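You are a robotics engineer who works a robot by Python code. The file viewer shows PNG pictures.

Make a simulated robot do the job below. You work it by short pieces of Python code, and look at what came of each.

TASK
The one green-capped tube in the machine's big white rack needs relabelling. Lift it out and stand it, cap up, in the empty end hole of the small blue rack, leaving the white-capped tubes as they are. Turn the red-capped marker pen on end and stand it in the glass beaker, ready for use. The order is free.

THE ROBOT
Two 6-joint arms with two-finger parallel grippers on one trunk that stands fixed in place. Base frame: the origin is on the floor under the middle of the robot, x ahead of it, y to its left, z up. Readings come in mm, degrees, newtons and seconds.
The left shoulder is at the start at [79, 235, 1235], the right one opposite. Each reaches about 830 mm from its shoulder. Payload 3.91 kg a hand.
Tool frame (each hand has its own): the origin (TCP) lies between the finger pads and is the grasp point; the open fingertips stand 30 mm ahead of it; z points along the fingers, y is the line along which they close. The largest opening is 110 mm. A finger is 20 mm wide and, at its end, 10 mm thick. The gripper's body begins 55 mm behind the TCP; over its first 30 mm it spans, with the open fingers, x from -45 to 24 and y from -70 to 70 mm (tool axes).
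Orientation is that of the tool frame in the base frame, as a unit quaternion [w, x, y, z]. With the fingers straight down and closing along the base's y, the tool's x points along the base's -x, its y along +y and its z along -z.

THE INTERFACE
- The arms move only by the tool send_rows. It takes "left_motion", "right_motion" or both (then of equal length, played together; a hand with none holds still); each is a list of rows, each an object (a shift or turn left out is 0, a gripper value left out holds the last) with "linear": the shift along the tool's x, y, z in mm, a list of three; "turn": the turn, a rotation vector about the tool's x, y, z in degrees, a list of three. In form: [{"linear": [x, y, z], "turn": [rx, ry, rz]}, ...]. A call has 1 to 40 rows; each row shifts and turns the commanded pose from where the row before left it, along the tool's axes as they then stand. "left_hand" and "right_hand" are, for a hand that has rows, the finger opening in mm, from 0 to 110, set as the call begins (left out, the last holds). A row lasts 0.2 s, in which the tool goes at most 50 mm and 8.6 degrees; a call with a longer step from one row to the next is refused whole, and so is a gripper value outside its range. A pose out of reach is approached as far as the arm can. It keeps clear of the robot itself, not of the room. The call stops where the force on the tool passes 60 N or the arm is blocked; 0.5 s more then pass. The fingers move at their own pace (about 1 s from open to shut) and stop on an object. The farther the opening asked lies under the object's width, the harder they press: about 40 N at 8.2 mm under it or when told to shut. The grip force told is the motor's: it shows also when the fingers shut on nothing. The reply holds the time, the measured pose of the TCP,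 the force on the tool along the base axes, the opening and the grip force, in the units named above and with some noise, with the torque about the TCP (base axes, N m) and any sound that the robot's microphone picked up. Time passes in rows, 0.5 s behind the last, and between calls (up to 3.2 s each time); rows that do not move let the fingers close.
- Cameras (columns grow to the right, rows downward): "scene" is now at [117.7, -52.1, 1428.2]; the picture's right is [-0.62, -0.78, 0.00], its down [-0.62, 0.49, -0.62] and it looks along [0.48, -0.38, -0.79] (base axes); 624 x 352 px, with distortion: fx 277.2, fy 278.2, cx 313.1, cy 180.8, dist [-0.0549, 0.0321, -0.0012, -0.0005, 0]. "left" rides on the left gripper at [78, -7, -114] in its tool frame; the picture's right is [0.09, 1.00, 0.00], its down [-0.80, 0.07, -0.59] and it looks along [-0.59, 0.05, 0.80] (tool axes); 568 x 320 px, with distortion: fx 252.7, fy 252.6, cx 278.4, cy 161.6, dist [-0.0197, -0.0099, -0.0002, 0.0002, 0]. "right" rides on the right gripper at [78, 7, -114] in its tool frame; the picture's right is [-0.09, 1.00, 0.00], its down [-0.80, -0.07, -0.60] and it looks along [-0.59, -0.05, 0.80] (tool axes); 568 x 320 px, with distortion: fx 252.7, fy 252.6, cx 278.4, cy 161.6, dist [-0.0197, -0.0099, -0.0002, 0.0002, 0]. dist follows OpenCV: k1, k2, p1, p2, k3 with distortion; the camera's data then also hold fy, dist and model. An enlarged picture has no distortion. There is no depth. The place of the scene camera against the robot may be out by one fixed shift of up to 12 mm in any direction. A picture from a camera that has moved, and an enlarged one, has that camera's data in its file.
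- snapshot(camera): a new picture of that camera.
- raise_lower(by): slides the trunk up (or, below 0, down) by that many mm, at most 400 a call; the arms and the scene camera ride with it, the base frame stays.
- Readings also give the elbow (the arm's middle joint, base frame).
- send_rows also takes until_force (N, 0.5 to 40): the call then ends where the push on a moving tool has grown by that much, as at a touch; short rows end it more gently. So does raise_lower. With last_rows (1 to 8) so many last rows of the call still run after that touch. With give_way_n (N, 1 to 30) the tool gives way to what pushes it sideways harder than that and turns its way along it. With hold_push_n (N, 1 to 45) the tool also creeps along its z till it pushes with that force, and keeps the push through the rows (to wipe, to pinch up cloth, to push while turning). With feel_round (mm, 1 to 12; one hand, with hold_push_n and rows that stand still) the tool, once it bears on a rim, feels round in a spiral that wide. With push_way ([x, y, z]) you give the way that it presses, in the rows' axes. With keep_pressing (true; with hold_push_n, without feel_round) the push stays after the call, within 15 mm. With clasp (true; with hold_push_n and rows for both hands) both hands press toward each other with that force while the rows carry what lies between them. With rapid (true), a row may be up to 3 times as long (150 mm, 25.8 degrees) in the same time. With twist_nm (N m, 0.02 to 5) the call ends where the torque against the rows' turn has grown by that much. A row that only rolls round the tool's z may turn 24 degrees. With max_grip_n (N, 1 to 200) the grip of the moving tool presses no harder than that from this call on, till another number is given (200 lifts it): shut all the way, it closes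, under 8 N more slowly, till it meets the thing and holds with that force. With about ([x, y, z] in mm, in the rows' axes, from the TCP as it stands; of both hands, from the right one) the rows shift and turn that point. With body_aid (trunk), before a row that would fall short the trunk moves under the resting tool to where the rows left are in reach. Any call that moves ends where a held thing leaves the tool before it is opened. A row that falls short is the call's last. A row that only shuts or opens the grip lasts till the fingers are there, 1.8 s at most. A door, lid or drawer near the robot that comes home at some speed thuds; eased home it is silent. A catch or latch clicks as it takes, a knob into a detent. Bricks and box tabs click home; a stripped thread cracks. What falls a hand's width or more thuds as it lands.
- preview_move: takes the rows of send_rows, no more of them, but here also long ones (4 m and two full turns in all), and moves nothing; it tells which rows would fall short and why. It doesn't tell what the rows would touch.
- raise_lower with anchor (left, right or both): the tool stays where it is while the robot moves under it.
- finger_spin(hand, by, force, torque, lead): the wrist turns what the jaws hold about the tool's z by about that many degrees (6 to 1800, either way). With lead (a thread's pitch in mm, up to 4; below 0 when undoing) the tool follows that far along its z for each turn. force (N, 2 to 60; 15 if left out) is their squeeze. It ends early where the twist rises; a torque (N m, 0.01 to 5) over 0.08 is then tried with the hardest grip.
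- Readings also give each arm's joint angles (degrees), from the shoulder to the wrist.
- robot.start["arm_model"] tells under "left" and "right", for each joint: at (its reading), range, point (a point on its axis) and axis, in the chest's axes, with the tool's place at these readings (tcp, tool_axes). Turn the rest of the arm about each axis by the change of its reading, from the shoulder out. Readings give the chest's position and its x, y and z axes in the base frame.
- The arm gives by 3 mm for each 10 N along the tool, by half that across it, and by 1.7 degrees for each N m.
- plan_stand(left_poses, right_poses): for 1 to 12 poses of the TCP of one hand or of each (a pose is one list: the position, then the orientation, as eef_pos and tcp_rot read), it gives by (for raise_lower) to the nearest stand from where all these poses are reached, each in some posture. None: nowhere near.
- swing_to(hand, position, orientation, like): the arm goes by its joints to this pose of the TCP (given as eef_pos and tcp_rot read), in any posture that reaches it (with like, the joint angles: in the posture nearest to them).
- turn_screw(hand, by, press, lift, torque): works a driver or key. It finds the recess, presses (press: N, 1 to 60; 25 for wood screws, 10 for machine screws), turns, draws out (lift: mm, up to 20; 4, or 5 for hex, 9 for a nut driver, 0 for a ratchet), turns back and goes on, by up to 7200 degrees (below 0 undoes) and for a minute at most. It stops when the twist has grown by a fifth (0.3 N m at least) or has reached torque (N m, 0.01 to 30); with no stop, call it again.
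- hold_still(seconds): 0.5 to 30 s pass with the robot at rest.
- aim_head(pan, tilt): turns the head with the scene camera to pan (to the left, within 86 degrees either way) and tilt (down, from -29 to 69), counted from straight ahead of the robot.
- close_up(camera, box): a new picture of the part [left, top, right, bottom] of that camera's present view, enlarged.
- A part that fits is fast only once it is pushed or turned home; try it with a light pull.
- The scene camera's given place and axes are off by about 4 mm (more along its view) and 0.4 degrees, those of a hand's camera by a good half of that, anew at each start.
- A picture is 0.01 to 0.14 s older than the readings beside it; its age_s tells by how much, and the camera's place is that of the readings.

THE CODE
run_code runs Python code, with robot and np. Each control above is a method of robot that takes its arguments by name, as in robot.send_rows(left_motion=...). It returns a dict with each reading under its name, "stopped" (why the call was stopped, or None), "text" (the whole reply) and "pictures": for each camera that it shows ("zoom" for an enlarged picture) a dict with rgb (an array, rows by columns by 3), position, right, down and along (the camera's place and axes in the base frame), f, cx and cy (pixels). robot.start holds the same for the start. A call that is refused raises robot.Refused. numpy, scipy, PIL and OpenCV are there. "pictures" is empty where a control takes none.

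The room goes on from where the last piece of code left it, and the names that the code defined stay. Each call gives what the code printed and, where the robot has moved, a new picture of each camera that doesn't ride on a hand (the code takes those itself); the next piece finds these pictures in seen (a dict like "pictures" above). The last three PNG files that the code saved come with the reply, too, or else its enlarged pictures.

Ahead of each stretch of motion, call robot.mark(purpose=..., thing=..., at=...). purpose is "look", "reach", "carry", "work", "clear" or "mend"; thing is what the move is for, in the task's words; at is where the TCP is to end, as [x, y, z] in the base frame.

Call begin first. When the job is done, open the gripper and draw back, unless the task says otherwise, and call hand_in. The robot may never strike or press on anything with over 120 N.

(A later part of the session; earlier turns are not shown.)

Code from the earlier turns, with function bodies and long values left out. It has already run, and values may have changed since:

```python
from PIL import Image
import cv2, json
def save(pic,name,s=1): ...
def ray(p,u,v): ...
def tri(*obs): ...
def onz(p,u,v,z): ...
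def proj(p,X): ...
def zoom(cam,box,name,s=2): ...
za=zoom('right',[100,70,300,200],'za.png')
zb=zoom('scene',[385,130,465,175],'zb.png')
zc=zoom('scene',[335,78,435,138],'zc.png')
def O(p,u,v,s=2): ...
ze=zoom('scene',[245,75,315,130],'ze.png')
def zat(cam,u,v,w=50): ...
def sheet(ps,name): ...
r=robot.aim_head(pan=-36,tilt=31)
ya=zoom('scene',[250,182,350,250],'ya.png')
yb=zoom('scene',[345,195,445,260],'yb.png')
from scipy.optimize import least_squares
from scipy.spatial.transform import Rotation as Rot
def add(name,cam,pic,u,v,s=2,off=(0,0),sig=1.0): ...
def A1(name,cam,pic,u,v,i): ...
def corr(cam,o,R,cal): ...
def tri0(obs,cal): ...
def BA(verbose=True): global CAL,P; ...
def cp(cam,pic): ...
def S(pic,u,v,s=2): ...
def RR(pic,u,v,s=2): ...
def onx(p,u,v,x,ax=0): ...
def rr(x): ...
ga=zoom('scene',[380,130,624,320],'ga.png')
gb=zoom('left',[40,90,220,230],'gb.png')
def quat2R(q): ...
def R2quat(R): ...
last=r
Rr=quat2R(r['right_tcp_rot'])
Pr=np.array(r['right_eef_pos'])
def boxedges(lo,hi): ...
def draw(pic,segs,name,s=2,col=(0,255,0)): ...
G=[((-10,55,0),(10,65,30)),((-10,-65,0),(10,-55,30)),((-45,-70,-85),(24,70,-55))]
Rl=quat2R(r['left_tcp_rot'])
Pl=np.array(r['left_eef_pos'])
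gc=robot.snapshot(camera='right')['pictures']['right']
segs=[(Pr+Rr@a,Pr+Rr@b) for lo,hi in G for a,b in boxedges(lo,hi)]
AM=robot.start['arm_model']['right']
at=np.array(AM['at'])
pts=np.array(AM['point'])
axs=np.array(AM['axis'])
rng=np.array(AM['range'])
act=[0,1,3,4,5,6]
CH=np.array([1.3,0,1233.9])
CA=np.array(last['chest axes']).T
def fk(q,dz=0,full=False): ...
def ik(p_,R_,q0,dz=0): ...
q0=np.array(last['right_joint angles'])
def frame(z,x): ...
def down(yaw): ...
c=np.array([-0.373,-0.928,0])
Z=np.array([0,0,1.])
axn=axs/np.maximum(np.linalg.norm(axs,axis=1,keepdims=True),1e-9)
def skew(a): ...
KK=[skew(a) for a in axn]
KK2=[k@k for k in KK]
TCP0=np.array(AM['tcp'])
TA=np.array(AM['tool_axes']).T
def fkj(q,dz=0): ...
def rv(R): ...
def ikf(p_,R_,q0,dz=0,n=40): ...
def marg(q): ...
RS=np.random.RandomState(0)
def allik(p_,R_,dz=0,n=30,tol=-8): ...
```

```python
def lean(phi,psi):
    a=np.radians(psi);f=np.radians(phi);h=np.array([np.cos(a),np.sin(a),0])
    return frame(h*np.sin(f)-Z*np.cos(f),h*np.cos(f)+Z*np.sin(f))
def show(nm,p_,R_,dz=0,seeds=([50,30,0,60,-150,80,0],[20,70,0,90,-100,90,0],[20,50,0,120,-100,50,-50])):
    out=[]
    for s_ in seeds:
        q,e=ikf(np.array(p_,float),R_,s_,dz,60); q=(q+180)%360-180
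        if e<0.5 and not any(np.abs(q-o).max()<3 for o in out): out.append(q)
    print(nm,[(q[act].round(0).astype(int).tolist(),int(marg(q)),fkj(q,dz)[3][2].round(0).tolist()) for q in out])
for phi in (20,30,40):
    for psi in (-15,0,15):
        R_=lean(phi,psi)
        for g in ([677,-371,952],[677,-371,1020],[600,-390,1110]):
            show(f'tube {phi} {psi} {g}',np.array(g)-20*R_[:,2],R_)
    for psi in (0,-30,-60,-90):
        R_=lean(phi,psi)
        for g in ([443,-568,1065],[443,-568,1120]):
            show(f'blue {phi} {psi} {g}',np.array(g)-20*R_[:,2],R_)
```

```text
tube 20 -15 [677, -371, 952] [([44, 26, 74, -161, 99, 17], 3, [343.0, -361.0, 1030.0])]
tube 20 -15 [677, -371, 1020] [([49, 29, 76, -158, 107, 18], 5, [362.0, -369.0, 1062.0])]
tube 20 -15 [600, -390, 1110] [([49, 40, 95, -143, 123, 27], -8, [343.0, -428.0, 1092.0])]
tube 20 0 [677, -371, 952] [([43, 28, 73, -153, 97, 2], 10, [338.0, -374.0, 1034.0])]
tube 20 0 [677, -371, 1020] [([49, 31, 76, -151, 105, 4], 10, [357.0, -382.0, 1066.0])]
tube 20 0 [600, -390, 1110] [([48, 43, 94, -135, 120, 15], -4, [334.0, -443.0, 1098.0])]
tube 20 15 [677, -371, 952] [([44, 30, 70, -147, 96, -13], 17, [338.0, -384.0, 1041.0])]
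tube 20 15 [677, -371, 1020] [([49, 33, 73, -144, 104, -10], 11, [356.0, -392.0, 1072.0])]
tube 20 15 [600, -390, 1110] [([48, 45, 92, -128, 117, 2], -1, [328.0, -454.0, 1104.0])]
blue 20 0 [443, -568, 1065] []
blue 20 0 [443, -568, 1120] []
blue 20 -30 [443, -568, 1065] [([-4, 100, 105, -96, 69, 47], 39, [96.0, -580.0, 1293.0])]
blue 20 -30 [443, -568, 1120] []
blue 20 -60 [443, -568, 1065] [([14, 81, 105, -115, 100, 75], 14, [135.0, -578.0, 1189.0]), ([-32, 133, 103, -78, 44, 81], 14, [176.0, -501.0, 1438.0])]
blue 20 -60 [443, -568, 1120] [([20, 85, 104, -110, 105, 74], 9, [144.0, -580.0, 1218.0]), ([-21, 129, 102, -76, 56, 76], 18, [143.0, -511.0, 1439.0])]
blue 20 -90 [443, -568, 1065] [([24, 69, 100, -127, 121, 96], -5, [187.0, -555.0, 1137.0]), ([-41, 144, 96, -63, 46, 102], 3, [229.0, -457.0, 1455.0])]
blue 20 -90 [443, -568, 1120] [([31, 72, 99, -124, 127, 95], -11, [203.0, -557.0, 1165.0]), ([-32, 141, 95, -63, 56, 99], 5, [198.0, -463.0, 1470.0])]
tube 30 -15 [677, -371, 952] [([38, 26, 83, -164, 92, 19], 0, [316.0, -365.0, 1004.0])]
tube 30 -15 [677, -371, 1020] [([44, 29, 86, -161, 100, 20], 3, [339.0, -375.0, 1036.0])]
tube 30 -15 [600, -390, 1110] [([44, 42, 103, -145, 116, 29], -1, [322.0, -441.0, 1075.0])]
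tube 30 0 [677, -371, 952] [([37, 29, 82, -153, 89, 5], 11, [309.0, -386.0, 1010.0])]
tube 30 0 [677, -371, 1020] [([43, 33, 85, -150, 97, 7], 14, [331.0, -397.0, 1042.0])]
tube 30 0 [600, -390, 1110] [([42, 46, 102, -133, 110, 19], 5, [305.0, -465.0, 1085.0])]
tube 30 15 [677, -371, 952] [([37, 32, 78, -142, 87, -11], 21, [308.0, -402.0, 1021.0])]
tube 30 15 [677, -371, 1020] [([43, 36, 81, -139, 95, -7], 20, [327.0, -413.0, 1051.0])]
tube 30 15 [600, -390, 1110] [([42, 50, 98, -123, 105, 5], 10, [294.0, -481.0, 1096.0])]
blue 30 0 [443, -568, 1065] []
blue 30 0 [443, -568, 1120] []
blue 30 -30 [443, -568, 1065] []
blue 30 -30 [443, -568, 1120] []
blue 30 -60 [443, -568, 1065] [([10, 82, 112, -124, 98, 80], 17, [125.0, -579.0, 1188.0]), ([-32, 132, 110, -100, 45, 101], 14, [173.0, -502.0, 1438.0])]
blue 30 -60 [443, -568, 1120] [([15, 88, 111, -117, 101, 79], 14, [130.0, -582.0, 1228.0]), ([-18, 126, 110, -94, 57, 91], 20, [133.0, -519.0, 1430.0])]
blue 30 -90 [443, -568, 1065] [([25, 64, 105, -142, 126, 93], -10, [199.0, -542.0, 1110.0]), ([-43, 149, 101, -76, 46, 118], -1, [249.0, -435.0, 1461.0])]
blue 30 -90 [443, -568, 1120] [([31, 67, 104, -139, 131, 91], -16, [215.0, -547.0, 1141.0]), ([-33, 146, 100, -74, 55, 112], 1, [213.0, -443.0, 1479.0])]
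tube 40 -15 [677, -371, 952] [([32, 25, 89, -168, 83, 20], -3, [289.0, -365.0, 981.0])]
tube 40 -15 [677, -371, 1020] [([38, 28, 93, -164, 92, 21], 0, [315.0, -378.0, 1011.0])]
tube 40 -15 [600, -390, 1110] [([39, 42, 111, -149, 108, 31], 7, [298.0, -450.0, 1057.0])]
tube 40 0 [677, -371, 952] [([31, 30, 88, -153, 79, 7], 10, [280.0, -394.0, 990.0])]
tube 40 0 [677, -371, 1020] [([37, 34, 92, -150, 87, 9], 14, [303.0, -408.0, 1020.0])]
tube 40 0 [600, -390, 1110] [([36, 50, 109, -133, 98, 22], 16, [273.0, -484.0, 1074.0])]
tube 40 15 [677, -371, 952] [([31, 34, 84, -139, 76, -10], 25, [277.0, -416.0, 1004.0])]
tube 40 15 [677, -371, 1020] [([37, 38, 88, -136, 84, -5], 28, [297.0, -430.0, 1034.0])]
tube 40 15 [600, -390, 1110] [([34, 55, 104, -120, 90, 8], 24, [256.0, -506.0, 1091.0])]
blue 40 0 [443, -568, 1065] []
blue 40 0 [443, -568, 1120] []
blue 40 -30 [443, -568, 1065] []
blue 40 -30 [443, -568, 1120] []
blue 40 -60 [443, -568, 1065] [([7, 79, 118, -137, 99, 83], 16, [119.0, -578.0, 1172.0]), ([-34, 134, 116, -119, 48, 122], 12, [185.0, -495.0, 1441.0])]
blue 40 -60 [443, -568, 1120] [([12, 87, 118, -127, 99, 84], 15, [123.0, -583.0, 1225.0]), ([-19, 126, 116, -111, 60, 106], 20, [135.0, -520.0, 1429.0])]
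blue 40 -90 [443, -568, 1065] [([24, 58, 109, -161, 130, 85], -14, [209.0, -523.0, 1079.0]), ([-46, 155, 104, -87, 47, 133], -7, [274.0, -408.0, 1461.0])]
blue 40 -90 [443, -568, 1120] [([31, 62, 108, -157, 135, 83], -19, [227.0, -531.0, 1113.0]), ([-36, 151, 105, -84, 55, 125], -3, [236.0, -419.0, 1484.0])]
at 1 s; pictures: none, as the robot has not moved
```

```python
def showall(nm,p_,R_,dz):
    print(nm,[(q[act].round(0).astype(int).tolist(),int(marg(q)),fkj(q,dz)[3][2].round(0).astype(int).tolist()) for q in allik(p_,R_,dz,24,-3) if q[4]<20])
for dz in (100,150):
    print('=====',dz)
    for phi in (20,):
        for psi in (0,10):
            R_=lean(phi,psi)
            for g in ([677,-371,952],[677,-371,1020],[600,-400,1110]):
                showall(f'tube {phi} {psi} {g}',np.array(g)-20*R_[:,2],R_,dz)
        for psi in (-15,-30,-45,-60,-75,-90):
            R_=lean(phi,psi)
            for g in ([443,-568,1065],[443,-568,1120]):
                showall(f'blue {phi} {psi} {g}',np.array(g)-20*R_[:,2],R_,dz)
    for al in (0,20):
        a=np.radians(al);R_=frame(-Z*np.cos(a)-c*np.sin(a),c)
        showall(f'pen {al}',np.array([340,-609,867])-22*R_[:,2],R_,dz)
    for phi in (90,70):
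        for psi in (0,30,45,60,90):
            R_=lean(phi,psi); showall(f'beaker {phi} {psi}',np.array([350,-340,965])-22*R_[:,2],R_,dz)
            showall(f'   up ',np.array([350,-340,1060])-22*R_[:,2],R_,dz)
```

```text
===== 100
tube 20 0 [677, -371, 952] [([38, 24, 64, -157, 83, -1], 7, [319, -357, 1102])]
tube 20 0 [677, -371, 1020] [([41, 27, 71, -155, 93, 1], 9, [331, -369, 1122])]
tube 20 0 [600, -400, 1110] [([37, 40, 93, -140, 108, 11], 6, [293, -441, 1141])]
tube 20 10 [677, -371, 952] [([39, 26, 62, -152, 83, -12], 11, [319, -363, 1107])]
tube 20 10 [677, -371, 1020] [([41, 28, 69, -150, 92, -9], 14, [330, -376, 1126])]
tube 20 10 [600, -400, 1110] [([36, 42, 92, -135, 106, 2], 8, [290, -449, 1146])]
blue 20 -15 [443, -568, 1065] [([-5, 82, 102, -108, 69, 27], 42, [85, -581, 1282]), ([-53, 132, 99, -59, 14, 18], 13, [207, -512, 1498])]
blue 20 -15 [443, -568, 1120] [([-8, 95, 103, -97, 64, 29], 41, [88, -584, 1360]), ([-33, 120, 102, -76, 34, 26], 27, [136, -545, 1485])]
blue 20 -30 [443, -568, 1065] [([-2, 78, 104, -116, 76, 44], 38, [94, -577, 1261]), ([-53, 136, 101, -78, 15, 54], 11, [223, -500, 1504])]
blue 20 -30 [443, -568, 1120] [([-2, 89, 105, -106, 74, 47], 39, [95, -585, 1326]), ([-36, 125, 103, -81, 33, 49], 21, [158, -529, 1504])]
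blue 20 -45 [443, -568, 1065] [([2, 74, 104, -123, 86, 59], 28, [108, -570, 1236]), ([-55, 140, 101, -85, 17, 79], 7, [243, -484, 1509])]
blue 20 -45 [443, -568, 1120] [([4, 82, 106, -114, 86, 61], 28, [110, -581, 1289]), ([-40, 131, 103, -82, 32, 70], 15, [186, -508, 1521])]
blue 20 -60 [443, -568, 1065] [([7, 69, 104, -129, 96, 72], 19, [126, -560, 1211]), ([-57, 144, 100, -81, 20, 93], 2, [264, -465, 1512])]
blue 20 -60 [443, -568, 1120] [([10, 76, 105, -120, 98, 74], 16, [131, -573, 1256]), ([-43, 137, 102, -78, 33, 85], 9, [213, -486, 1533])]
blue 20 -75 [443, -568, 1065] [([11, 64, 102, -134, 105, 83], 10, [147, -548, 1190]), ([-58, 149, 97, -71, 24, 101], -1, [283, -448, 1511])]
blue 20 -75 [443, -568, 1120] [([15, 70, 103, -126, 108, 85], 6, [155, -561, 1229]), ([-47, 143, 100, -71, 35, 96], 4, [238, -465, 1538])]
blue 20 -90 [443, -568, 1065] [([16, 60, 99, -138, 112, 94], 3, [168, -535, 1176])]
blue 20 -90 [443, -568, 1120] [([20, 66, 100, -131, 117, 96], -1, [178, -549, 1211]), ([-50, 147, 96, -62, 38, 105], 0, [260, -447, 1538])]
pen 0 [([-6, 59, 78, -120, 78, 100], 37, [69, -533, 1151])]
pen 20 [([-5, 61, 63, -94, 75, 80], 40, [75, -540, 1162])]
beaker 90 0 [([-39, 17, 112, 5, 17, -169], 3, [-134, -318, 1065])]
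   up  [([-42, 26, 131, -96, -8, -61], 12, [-149, -366, 1097])]
beaker 90 30 [([-33, 36, 101, -23, 39, -129], 32, [-93, -427, 1094])]
   up  [([-40, 51, 119, 1, 26, -141], 25, [-98, -494, 1171])]
beaker 90 45 [([-28, 41, 94, -30, 54, -120], 38, [-57, -456, 1097])]
   up  [([-35, 57, 111, -12, 41, -125], 30, [-63, -518, 1180])]
beaker 90 60 [([-20, 43, 85, -36, 70, -114], 44, [-13, -470, 1090])]
   up  [([-27, 58, 102, -22, 58, -113], 39, [-26, -526, 1167])]
beaker 90 90 [([-1, 41, 67, -52, 105, -109], 9, [93, -464, 1069])]
   up  [([-6, 52, 85, -39, 95, -99], 19, [68, -509, 1117])]
beaker 70 0 [([-40, 23, 126, 7, -16, -165], 6, [-137, -353, 1080])]
   up  [([-40, 38, 143, -7, -32, -138], 0, [-124, -434, 1124])]
beaker 70 30 [([-37, 45, 115, -62, 20, -85], 28, [-94, -470, 1137])]
   up  [([-45, 70, 130, -140, -4, 10], 14, [-57, -552, 1263])]
beaker 70 45 [([-32, 50, 108, -52, 36, -95], 34, [-61, -496, 1144])]
   up  [([-41, 76, 122, -13, 21, -117], 22, [-28, -565, 1278])]
beaker 70 60 [([-24, 52, 100, -52, 55, -98], 41, [-23, -506, 1136])]
   up  []
beaker 70 90 [([-6, 48, 84, -62, 92, -101], 22, [69, -494, 1099])]
   up  [([-8, 61, 97, -49, 85, -93], 30, [61, -542, 1167])]
===== 150
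tube 20 0 [677, -371, 952] [([37, 22, 56, -158, 75, -4], 5, [316, -346, 1144])]
tube 20 0 [677, -371, 1020] [([39, 25, 66, -156, 86, -1], 7, [321, -360, 1156])]
tube 20 0 [600, -400, 1110] [([32, 37, 92, -143, 102, 9], 12, [276, -431, 1166])]
tube 20 10 [677, -371, 952] [([38, 24, 54, -153, 74, -15], 10, [317, -353, 1149])]
tube 20 10 [677, -371, 1020] [([39, 26, 64, -152, 85, -11], 12, [322, -367, 1161])]
tube 20 10 [600, -400, 1110] [([32, 39, 90, -138, 101, -1], 14, [274, -439, 1171])]
blue 20 -15 [443, -568, 1065] [([-4, 72, 99, -116, 70, 24], 44, [84, -568, 1276]), ([-67, 141, 95, -145, -4, 111], -1, [265, -488, 1525])]
blue 20 -15 [443, -568, 1120] [([-5, 83, 102, -107, 69, 27], 42, [86, -582, 1338]), ([-51, 131, 99, -61, 15, 19], 14, [201, -515, 1549])]
blue 20 -30 [443, -568, 1065] [([-2, 69, 101, -124, 77, 41], 38, [92, -562, 1260]), ([-67, 144, 97, -100, 2, 83], 0, [276, -476, 1528])]
blue 20 -30 [443, -568, 1120] [([-2, 79, 104, -115, 76, 45], 38, [94, -578, 1317]), ([-52, 135, 101, -78, 16, 54], 12, [217, -503, 1556])]
blue 20 -45 [443, -568, 1065] [([1, 66, 101, -130, 85, 56], 30, [105, -553, 1240]), ([-67, 147, 97, -103, 7, 103], -1, [291, -462, 1529])]
blue 20 -45 [443, -568, 1120] [([3, 74, 104, -122, 86, 59], 28, [108, -571, 1290]), ([-53, 139, 101, -84, 18, 77], 7, [238, -486, 1562])]
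blue 20 -60 [443, -568, 1065] [([5, 62, 101, -136, 93, 69], 22, [122, -542, 1221])]
blue 20 -60 [443, -568, 1120] [([7, 69, 104, -128, 96, 72], 19, [127, -561, 1265]), ([-55, 144, 100, -80, 21, 92], 3, [259, -467, 1565])]
blue 20 -75 [443, -568, 1065] [([9, 58, 99, -140, 101, 81], 14, [141, -530, 1206])]
blue 20 -75 [443, -568, 1120] [([12, 65, 102, -133, 105, 84], 10, [148, -549, 1244])]
blue 20 -90 [443, -568, 1065] [([13, 55, 96, -144, 107, 92], 7, [161, -519, 1195])]
blue 20 -90 [443, -568, 1120] [([16, 61, 99, -137, 112, 95], 2, [169, -537, 1229])]
pen 0 [([-3, 52, 70, -125, 74, 94], 38, [81, -511, 1168])]
pen 20 [([-1, 54, 52, -99, 74, 73], 41, [97, -519, 1180])]
beaker 90 0 [([-35, 14, 101, 0, 25, -166], 6, [-117, -305, 1099])]
   up  [([-41, 20, 121, -158, -10, -3], 6, [-144, -336, 1129])]
beaker 90 30 [([-29, 30, 90, -26, 46, -131], 36, [-78, -402, 1117])]
   up  [([-37, 42, 110, -16, 32, -131], 29, [-100, -455, 1175])]
beaker 90 45 [([-24, 35, 83, -34, 61, -123], 42, [-40, -430, 1117])]
   up  [([-31, 47, 102, -24, 48, -120], 34, [-65, -483, 1180])]
beaker 90 60 [([-16, 37, 74, -41, 77, -119], 38, [6, -445, 1113])]
   up  [([-23, 49, 94, -31, 65, -112], 42, [-23, -495, 1171])]
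beaker 90 90 [([3, 37, 53, -59, 110, -118], 4, [120, -442, 1105])]
   up  [([-4, 46, 76, -45, 101, -103], 14, [78, -485, 1139])]
beaker 70 0 [([-38, 18, 116, -155, 9, -8], 9, [-129, -328, 1114])]
   up  [([-40, 29, 135, -1, -23, -152], 9, [-136, -385, 1147])]
beaker 70 30 [([-33, 37, 106, -61, 27, -94], 32, [-91, -436, 1149])]
   up  [([-40, 55, 123, -59, 12, -80], 21, [-87, -508, 1233])]
beaker 70 45 [([-28, 42, 99, -56, 43, -99], 37, [-57, -463, 1154])]
   up  [([-35, 60, 115, -43, 29, -96], 29, [-55, -529, 1245])]
beaker 70 60 [([-21, 44, 91, -57, 60, -102], 45, [-16, -476, 1148])]
   up  [([-27, 61, 107, -45, 49, -97], 37, [-22, -535, 1232])]
beaker 70 90 [([-3, 42, 74, -68, 96, -108], 19, [81, -470, 1124])]
   up  [([-7, 54, 91, -56, 89, -96], 26, [64, -517, 1177])]
at 1 s; pictures: none, as the robot has not moved
```

```python
robot.mark(purpose='reach',thing='green-capped tube',at=[203.5,-304.5,1375.5])
last=robot.raise_lower(by=120); print(last['text'])
p3=robot.snapshot(camera='scene')['pictures']['scene']
def zX(cam,X,w,name=None,pic=None):
    pic=pic or robot.snapshot(camera=cam)['pictures'][cam]
    u,v=proj(cp(cam,pic),X); z=zat(cam,float(u),float(v),w)
    if name: save(z,name,2)
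    return z
xa=zX('scene',[660,-385,950],52,'xa.png',p3)
xb=zX('scene',[440,-520,1010],52,'xb.png',p3)
xc=zX('right',[360,-600,900],75,'xc.png')
```

```text
time: 3.3
left_eef_pos: [309.6, 319.6, 1272.4]
left_tcp_rot: [-0.002, 0.001, 1.0, 0.0]
left_ft_force: [0.2, 0.5, 0.1]
left_torque: [0.02, 0.02, -0.02]
left_grip_width: 109.9
left_gripper_force: 0.0
left_joint angles: [-2.6, 144.9, 0.0, 139.0, -48.7, 49.8, -146.1]
left_elbow: [106.5, 436.3, 1640.2]
right_eef_pos: [204.2, -305.4, 1374.0]
right_tcp_rot: [-0.001, 0.0, 1.0, -0.001]
right_ft_force: [-0.7, 0.5, 0.2]
right_torque: [-0.02, 0.02, -0.01]
right_grip_width: 109.9
right_gripper_force: 0.0
right_joint angles: [47.0, 124.7, 0.0, 143.9, -32.3, 92.6, -127.5]
right_elbow: [18.8, -526.6, 1537.2]
trunk travel left (down, up): [-850.0, 90.0]
chest position: [3.5, -0.1, 1353.9]
chest axes: [[1.0, 0.0, -0.0023], [0.0, 1.0, 0.0007], [0.0023, -0.0007, 1.0]]
head pan, tilt: [-36.0, 31.0]
at 3 s; pictures: scene, xa.png, xb.png, xc.png
```

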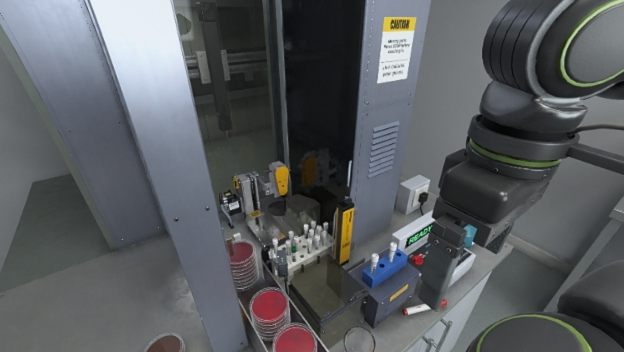

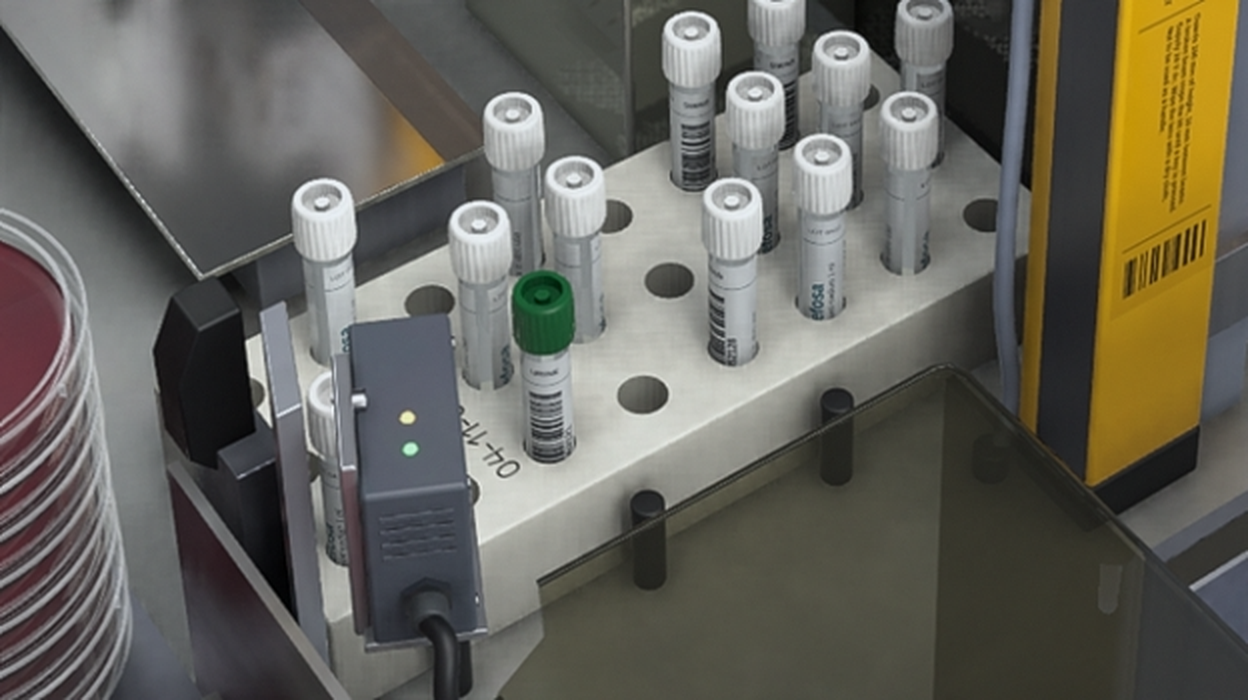

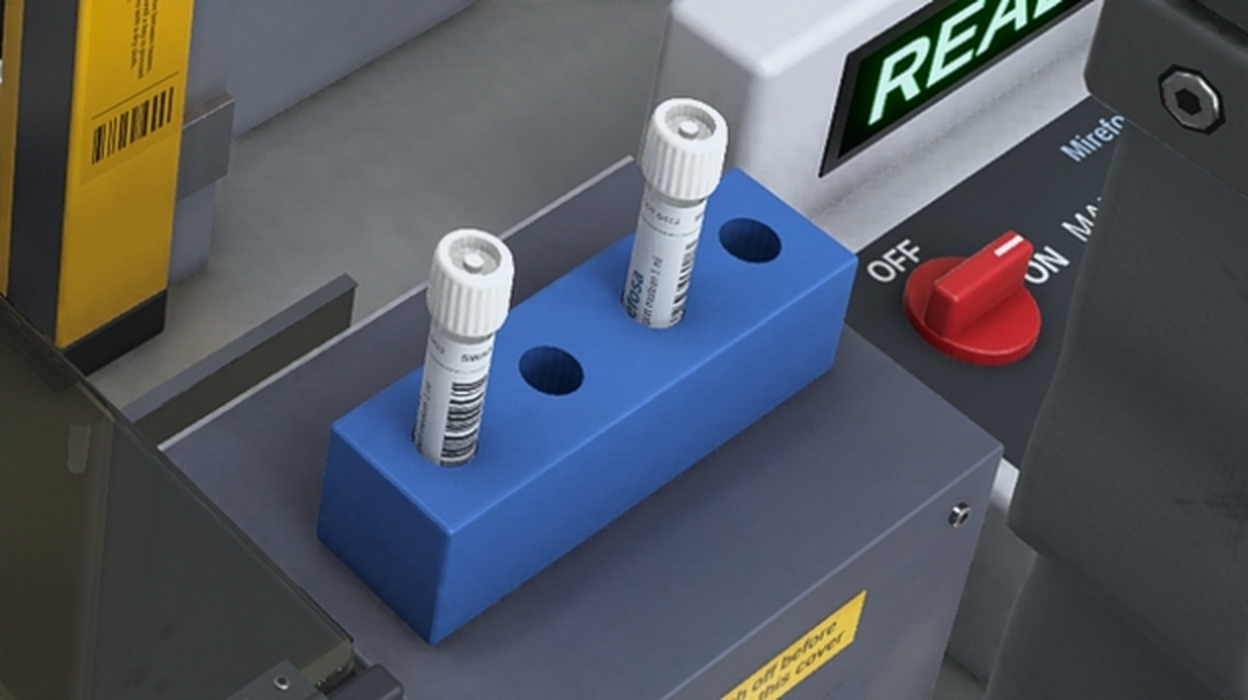

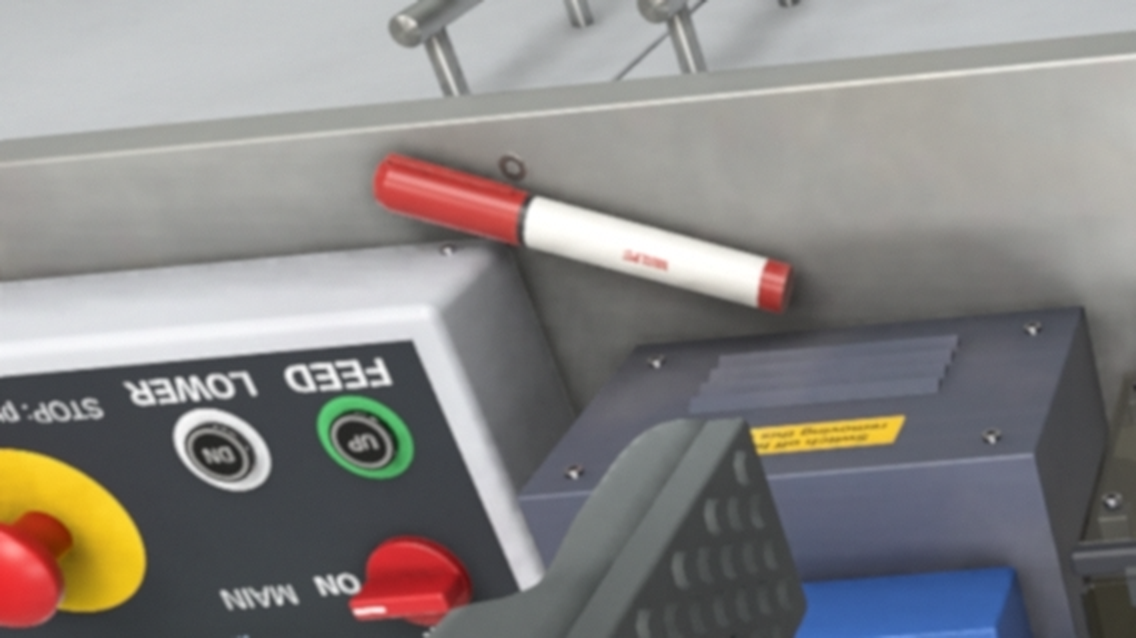

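```python
for k,uv in {'green':(542,294),'w1':(478,225),'w2':(575,180),'w3':(512,116),'w4':(731,202),'w5':(822,157),'w6':(908,115),'w7':(322,203),'e1':(643,394),'e2':(669,280),'led1':(407,417),'led2':(410,449)}.items(): add(k,'scene',xa,*uv)
for k,uv in {'btc':(450,532),'bbc':(432,645),'h2':(551,370),'h4':(750,240),'hs4':(281,682),'bs3':(961,516),'b1':(472,259),'b3':(688,127),'sw':(1009,246),'mbc':(1003,446)}.items(): add(k,'scene',xb,*uv)
for k,uv in {'bs3':(950,542),'b1':(471,243),'b3':(682,133),'sw':(985,317)}.items(): add(k,'scene',yb,*uv)
for k,uv in {'b1':(480,196),'b3':(728,67)}.items(): add(k,'scene',zc,*uv)
for k,uv in {'ts2':(512,167),'pans':(447,249),'bs1':(1032,328),'bs2':(991,436),'bs3':(574,471),'bbc':(1012,569),'gs2':(1112,500),'sw':(370,609),'mbc':(520,497),'feed':(363,440),'lower':(219,454),'ptc':(428,311)}.items(): add(k,'right',xc,*uv,sig=1.5)
add('feed','right',za,155,383);add('lower','right',za,44,393);add('sw','right',za,163,510);add('ptc','right',za,199,289,sig=2);add('ptc','scene',zb,776,112,sig=4)
BA()
CH=np.array(last['chest position']);CA=np.array(last['chest axes']).T
def T3(*a): return tri(*a)
print('scanner far corners',tri(S(ze,507,246),S(ya,448,326),S(xa,449,314)),tri(S(ze,388,262),S(xa,351,322)))
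print('scanner near corner',tri(S(ze,538,415),S(xa,467,484)))
print('scanner plate corner',tri(S(ze,579,620),S(xa,487,630)))
print('lid corner',tri(S(ze,1115,347),S(xa,942,367)))
print('knob',tri(S(ze,218,220),S(xa,222,277)))
print('curtain base',onz(*S(xa,1197,466),858),onz(*S(xa,1098,522),858))
print('pen',onz(*RR(xc,783,287),867),onz(*RR(xc,525,221),867),onz(*RR(xc,381,181),867))
q0=np.array(last['right_joint angles'])
Rg=lean(20,10)
for tgt in ([500,-400,1180],[580,-385,1130]):
    q1,e=ikf(np.array(tgt,float),Rg,[35,42,0,92,-135,106,2]); print(q1.round(0),e)
    for t in np.linspace(0,1,9):
        a,b,_,Jp=fkj(q0+(q1-q0)*t); print(a.round(0),b[:,2].round(2),'elbow',Jp[2].round(0),'wrist',Jp[4].round(0),'cam',(a+b@[78,7,-114]).round(0))
```

```text
cost 52.67568089715155 n 121 table 862.6 {'scene': array([-0.33,  0.37,  5.12,  0.1 , -0.51, -0.26]), 'left': array([-0.49,  0.27,  0.65,  0.04,  0.02, -0.07]), 'right': array([ 0.09, -0.1 , -0.68, -0.17,  0.08,  0.12]), 'sh': array([-3.17,  6.27, -0.64])}
ts1 [319.4 -28.  861.9] [1.8 1.6 2.5] [0.3, 0.1, 0.5]
st1 [374.3  71.2 863. ] [1.9 1.5 2.6] [0.2, 0.3, 0.6]
st2 [397.2  79.4 862.8] [2.  1.5 2.6] [0.4, 0.2, 0.4]
sp1 [491.5  13.6 862.8] [2.3 1.6 2.6] [0.1, 0.1]
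sp2 [447.1 -29.1 862.8] [2.2 1.6 2.6] [0.1, 0.1]
ps1 [539.5 -77.4 887.2] [2.5 1.7 2.7] [0.0, 0.0]
ts2 [ 320.2 -616.4  862.4] [2.2 3.3 2.6] [0.5, 0.4, 1.0]
pans [ 341.2 -641.9  876.1] [2.4 3.6 3.4] [1.5, 0.6, 1.1]
ring [ 335.9 -615.1  870.1] [3.3 5.4 6. ] [0.9, 0.6]
btc [ 426.4 -447.2 1012.5] [2.3 2.2 2.5] [0.9, 0.1, 0.1, 0.0]
bbc [ 426.9 -448.2  974.7] [2.3 2.3 2.5] [1.1, 0.1, 0.0, 0.3, 0.8]
h2 [ 444.4 -498.1 1013. ] [2.4 2.5 2.5] [0.0, 0.0, 0.1, 0.0]
h4 [ 444.5 -566.1 1013.1] [2.7 3.4 3.2] [0.1, 0.1, 0.0]
lab [ 387.4 -481.   940.7] [2.8 3.3 3.7] [0.4, 0.0]
bs1 [ 387.5 -448.8  878.8] [2.4 2.5 3.1] [0.8, 0.1, 0.9]
bs2 [ 387.2 -448.9  961.2] [2.3 2.2 2.7] [0.4, 0.2, 0.9]
gs1 [ 413.8 -283.2  959.7] [2.3 1.8 2.7] [0.2, 0.1]
gs2 [ 414.2 -415.5  959.2] [2.4 2.1 2.7] [0.5, 0.2, 0.9]
hs1 [ 429.1 -297.5  993.6] [2.4 1.8 2.6] [0.3, 0.2]
hs2 [ 428.7 -307.4  993.9] [2.4 1.8 2.6] [0.5, 0.3]
hs3 [ 430.1 -393.5  992.9] [2.3 2.  2.6] [1.1, 0.4, 0.1]
hs4 [ 430.  -403.5  992.9] [2.3 2.  2.5] [1.3, 0.3, 0.2, 0.1]
green [ 682.2 -370.1  959.8] [4.2 2.7 3.7] [0.1, 0.1, 0.1]
w1 [ 716.5 -371.2  957. ] [4.4 2.8 3.7] [0.3, 0.4, 0.1]
w2 [ 715.2 -400.9  958.2] [4.4 2.9 3.7] [0.2, 0.3, 0.3]
w3 [ 747.8 -401.2  957.6] [4.6 3.  3.8] [0.1, 0.2, 0.2]
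w4 [ 684.  -431.7  957.3] [4.2 3.1 3.7] [0.2, 0.2, 0.1]
w5 [ 684.9 -462.6  956.5] [4.2 3.2 3.7] [0.1, 0.2, 0.2]
w6 [ 683.8 -492.1  957.6] [4.2 3.4 3.7] [0.1, 0.1, 0.1]
w7 [ 748.2 -340.8  957.3] [4.6 2.6 3.7] [0.0, 0.0, 0.0]
e1 [ 687.4 -403.4  898.8] [4.5 3.1 4.3] [0.1, 0.1, 0.2]
e2 [ 719.8 -434.   898.6] [4.7 3.3 4.3] [0.1, 0.1, 0.1]
led1 [ 594.9 -284.7 1042.4] [3.3 2.1 2.9] [0.1, 0.1, 0.1]
led2 [ 585.9 -280.4 1043.1] [3.2 2.1 2.9] [0.0, 0.1, 0.1]
bs3 [ 386.  -583.   962.4] [2.3 3.1 3. ] [0.2, 0.1, 0.1]
b1 [ 444.5 -463.7 1068.9] [2.5 2.7 2.7] [0.1, 0.2, 0.1]
b3 [ 443.6 -530.5 1069.9] [2.6 3.  2.7] [0.0, 0.2, 0.2]
sw [ 439.  -678.4  948.3] [2.7 3.7 3.1] [0.1, 0.1, 0.9, 0.6]
mbc [ 387.1 -595.9  976.2] [2.7 3.7 4. ] [0.2, 0.5]
feed [ 388.6 -671.   922.5] [4.5 6.2 7.6] [0.9, 0.6]
lower [ 388.8 -721.3  923.3] [4.2 6.4 7. ] [0.7, 0.5]
ptc [ 345.8 -631.7  921.4] [2.6 3.7 3.9] [0.4, 0.9, 0.3]
scanner far corners (array([ 616.9, -308. , 1041.6]), [0.2, 0.4, 0.3]) (array([ 630.4, -290.4, 1038.3]), [0.1, 0.1])
scanner near corner (array([ 573. , -286.7, 1040. ]), [0.1, 0.1])
scanner plate corner (array([ 573.4, -289.4,  992. ]), [0.1, 0.1])
lid corner (array([ 576.4, -419.6,  992.5]), [0.2, 0.2])
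knob (array([ 658.5, -271.8, 1040.2]), [0.8, 0.8])
curtain base [ 605.2 -538.8  858. ] [ 605.9 -502.3  858. ]
pen [ 368.9 -536.2  867. ] [ 337.6 -617.6  867. ] [ 319.6 -661.1  867. ]
[  26.   57.    0.  113. -117.  106.   18.] 0.006226283807680947
[ 203. -304. 1375.] [-0. -0. -1.] elbow [  19. -527. 1535.] wrist [ 203. -304. 1565.] cam [ 125. -297. 1489.]
[ 249. -320. 1373.] [ 0.09  0.02 -1.  ] elbow [  58. -549. 1507.] wrist [ 232. -323. 1563.] cam [ 166. -294. 1481.]
[ 295. -334. 1367.] [ 0.17  0.05 -0.98] elbow [  94. -565. 1472.] wrist [ 263. -343. 1554.] cam [ 215. -290. 1472.]
[ 340. -348. 1355.] [ 0.24  0.07 -0.97] elbow [ 127. -574. 1433.] wrist [ 294. -362. 1539.] cam [ 273. -289. 1461.]
[ 383. -361. 1336.] [ 0.3   0.09 -0.95] elbow [ 157. -577. 1389.] wrist [ 326. -379. 1517.] cam [ 335. -295. 1448.]
[ 422. -374. 1310.] [ 0.34  0.1  -0.93] elbow [ 181. -573. 1342.] wrist [ 358. -394. 1487.] cam [ 398. -310. 1430.]
[ 456. -386. 1274.] [ 0.36  0.1  -0.93] elbow [ 199. -561. 1293.] wrist [ 387. -405. 1450.] cam [ 457. -335. 1403.]
[ 482. -395. 1231.] [ 0.36  0.08 -0.93] elbow [ 212. -543. 1245.] wrist [ 414. -411. 1407.] cam [ 504. -367. 1365.]
[ 500. -400. 1180.] [ 0.34  0.06 -0.94] elbow [ 219. -519. 1197.] wrist [ 436. -411. 1359.] cam [ 535. -401. 1314.]
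[  33.   40.    0.   97. -136.  107.    4.] 0.005485775591621057
[ 203. -304. 1375.] [-0. -0. -1.] elbow [  19. -527. 1535.] wrist [ 203. -304. 1565.] cam [ 125. -297. 1489.]
[ 264. -322. 1381.] [ 0.14  0.04 -0.99] elbow [  66. -554. 1498.] wrist [ 237. -330. 1569.] cam [ 175. -300. 1485.]
[ 326. -339. 1382.] [ 0.27  0.1  -0.96] elbow [ 111. -570. 1455.] wrist [ 276. -357. 1564.] cam [ 235. -302. 1479.]
[ 387. -356. 1374.] [ 0.36  0.14 -0.92] elbow [ 154. -576. 1406.] wrist [ 317. -382. 1549.] cam [ 304. -306. 1472.]
[ 443. -374. 1353.] [ 0.43  0.16 -0.89] elbow [ 192. -570. 1353.] wrist [ 361. -404. 1521.] cam [ 378. -315. 1459.]
[ 494. -389. 1317.] [ 0.47  0.15 -0.87] elbow [ 224. -553. 1298.] wrist [ 405. -418. 1482.] cam [ 453. -332. 1436.]
[ 536. -398. 1266.] [ 0.47  0.13 -0.87] elbow [ 250. -526. 1245.] wrist [ 447. -423. 1432.] cam [ 523. -353. 1396.]
[ 565. -398. 1202.] [ 0.42  0.1  -0.9 ] elbow [ 268. -489. 1194.] wrist [ 485. -416. 1373.] cam [ 579. -374. 1338.]
[ 580. -385. 1130.] [ 0.34  0.06 -0.94] elbow [ 279. -443. 1147.] wrist [ 516. -396. 1309.] cam [ 615. -386. 1264.]
at 3 s; pictures: none, as the robot has not moved
```

```python
tgt=np.array([565,-388,1135.]); q1,e=ikf(tgt,Rg,[35,42,0,92,-135,106,2]); print(q1.round(1))
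robot.mark(purpose='reach',thing='green-capped tube',at=tgt.tolist())
last=robot.swing_to(hand='right',position=tgt.tolist(),orientation=R2quat(Rg),like=q1.round(1).tolist()); print(last['text'])
h1=robot.snapshot(camera='right')['pictures']['right']; save(h1,'h1.png',2)
```

```text
[  31.1   42.2    0.    99.9 -133.3  107.     6. ]
time: 7.1
left_eef_pos: [309.5, 319.8, 1272.7]
left_tcp_rot: [-0.002, 0.001, 1.0, 0.0]
left_ft_force: [-0.1, -0.4, 1.0]
left_torque: [0.02, 0.02, 0.01]
left_grip_width: 109.9
left_gripper_force: 0.0
left_joint angles: [-2.3, 144.5, 0.0, 139.4, -49.2, 49.9, -145.5]
left_elbow: [106.8, 438.1, 1639.2]
right_eef_pos: [564.9, -387.0, 1134.6]
right_tcp_rot: [-0.016, 0.981, 0.088, 0.173]
right_ft_force: [-0.2, -0.7, -0.3]
right_torque: [-0.01, -0.02, -0.04]
right_grip_width: 109.9
right_gripper_force: 0.0
right_joint angles: [30.8, 42.5, 0.0, 100.6, -132.9, 106.9, 6.2]
right_elbow: [264.8, -455.5, 1152.5]
trunk travel left (down, up): [-850.0, 90.0]
chest position: [3.8, -0.1, 1356.3]
chest axes: [[1.0, 0.0, -0.0032], [0.0, 1.0, 0.0002], [0.0032, -0.0002, 1.0]]
head pan, tilt: [-36.0, 31.0]
at 7 s; pictures: scene, h1.png
```

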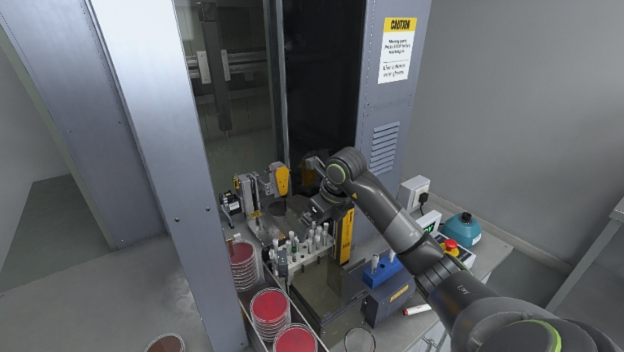

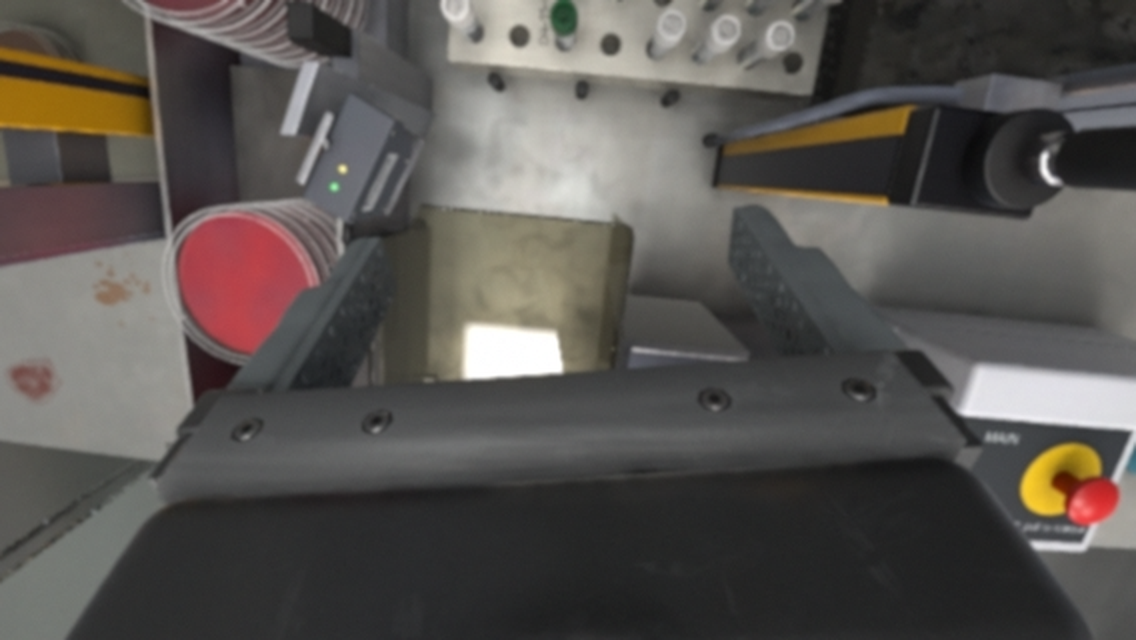

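```python
ha=zoom('right',[140,0,400,130],'ha.png')
hb=zoom('scene',[270,130,450,270],'hb.png')
hc=zoom('scene',[380,265,470,330],'hc.png')
```

```text
at 7 s; pictures: ha.png, hb.png, hc.png
```

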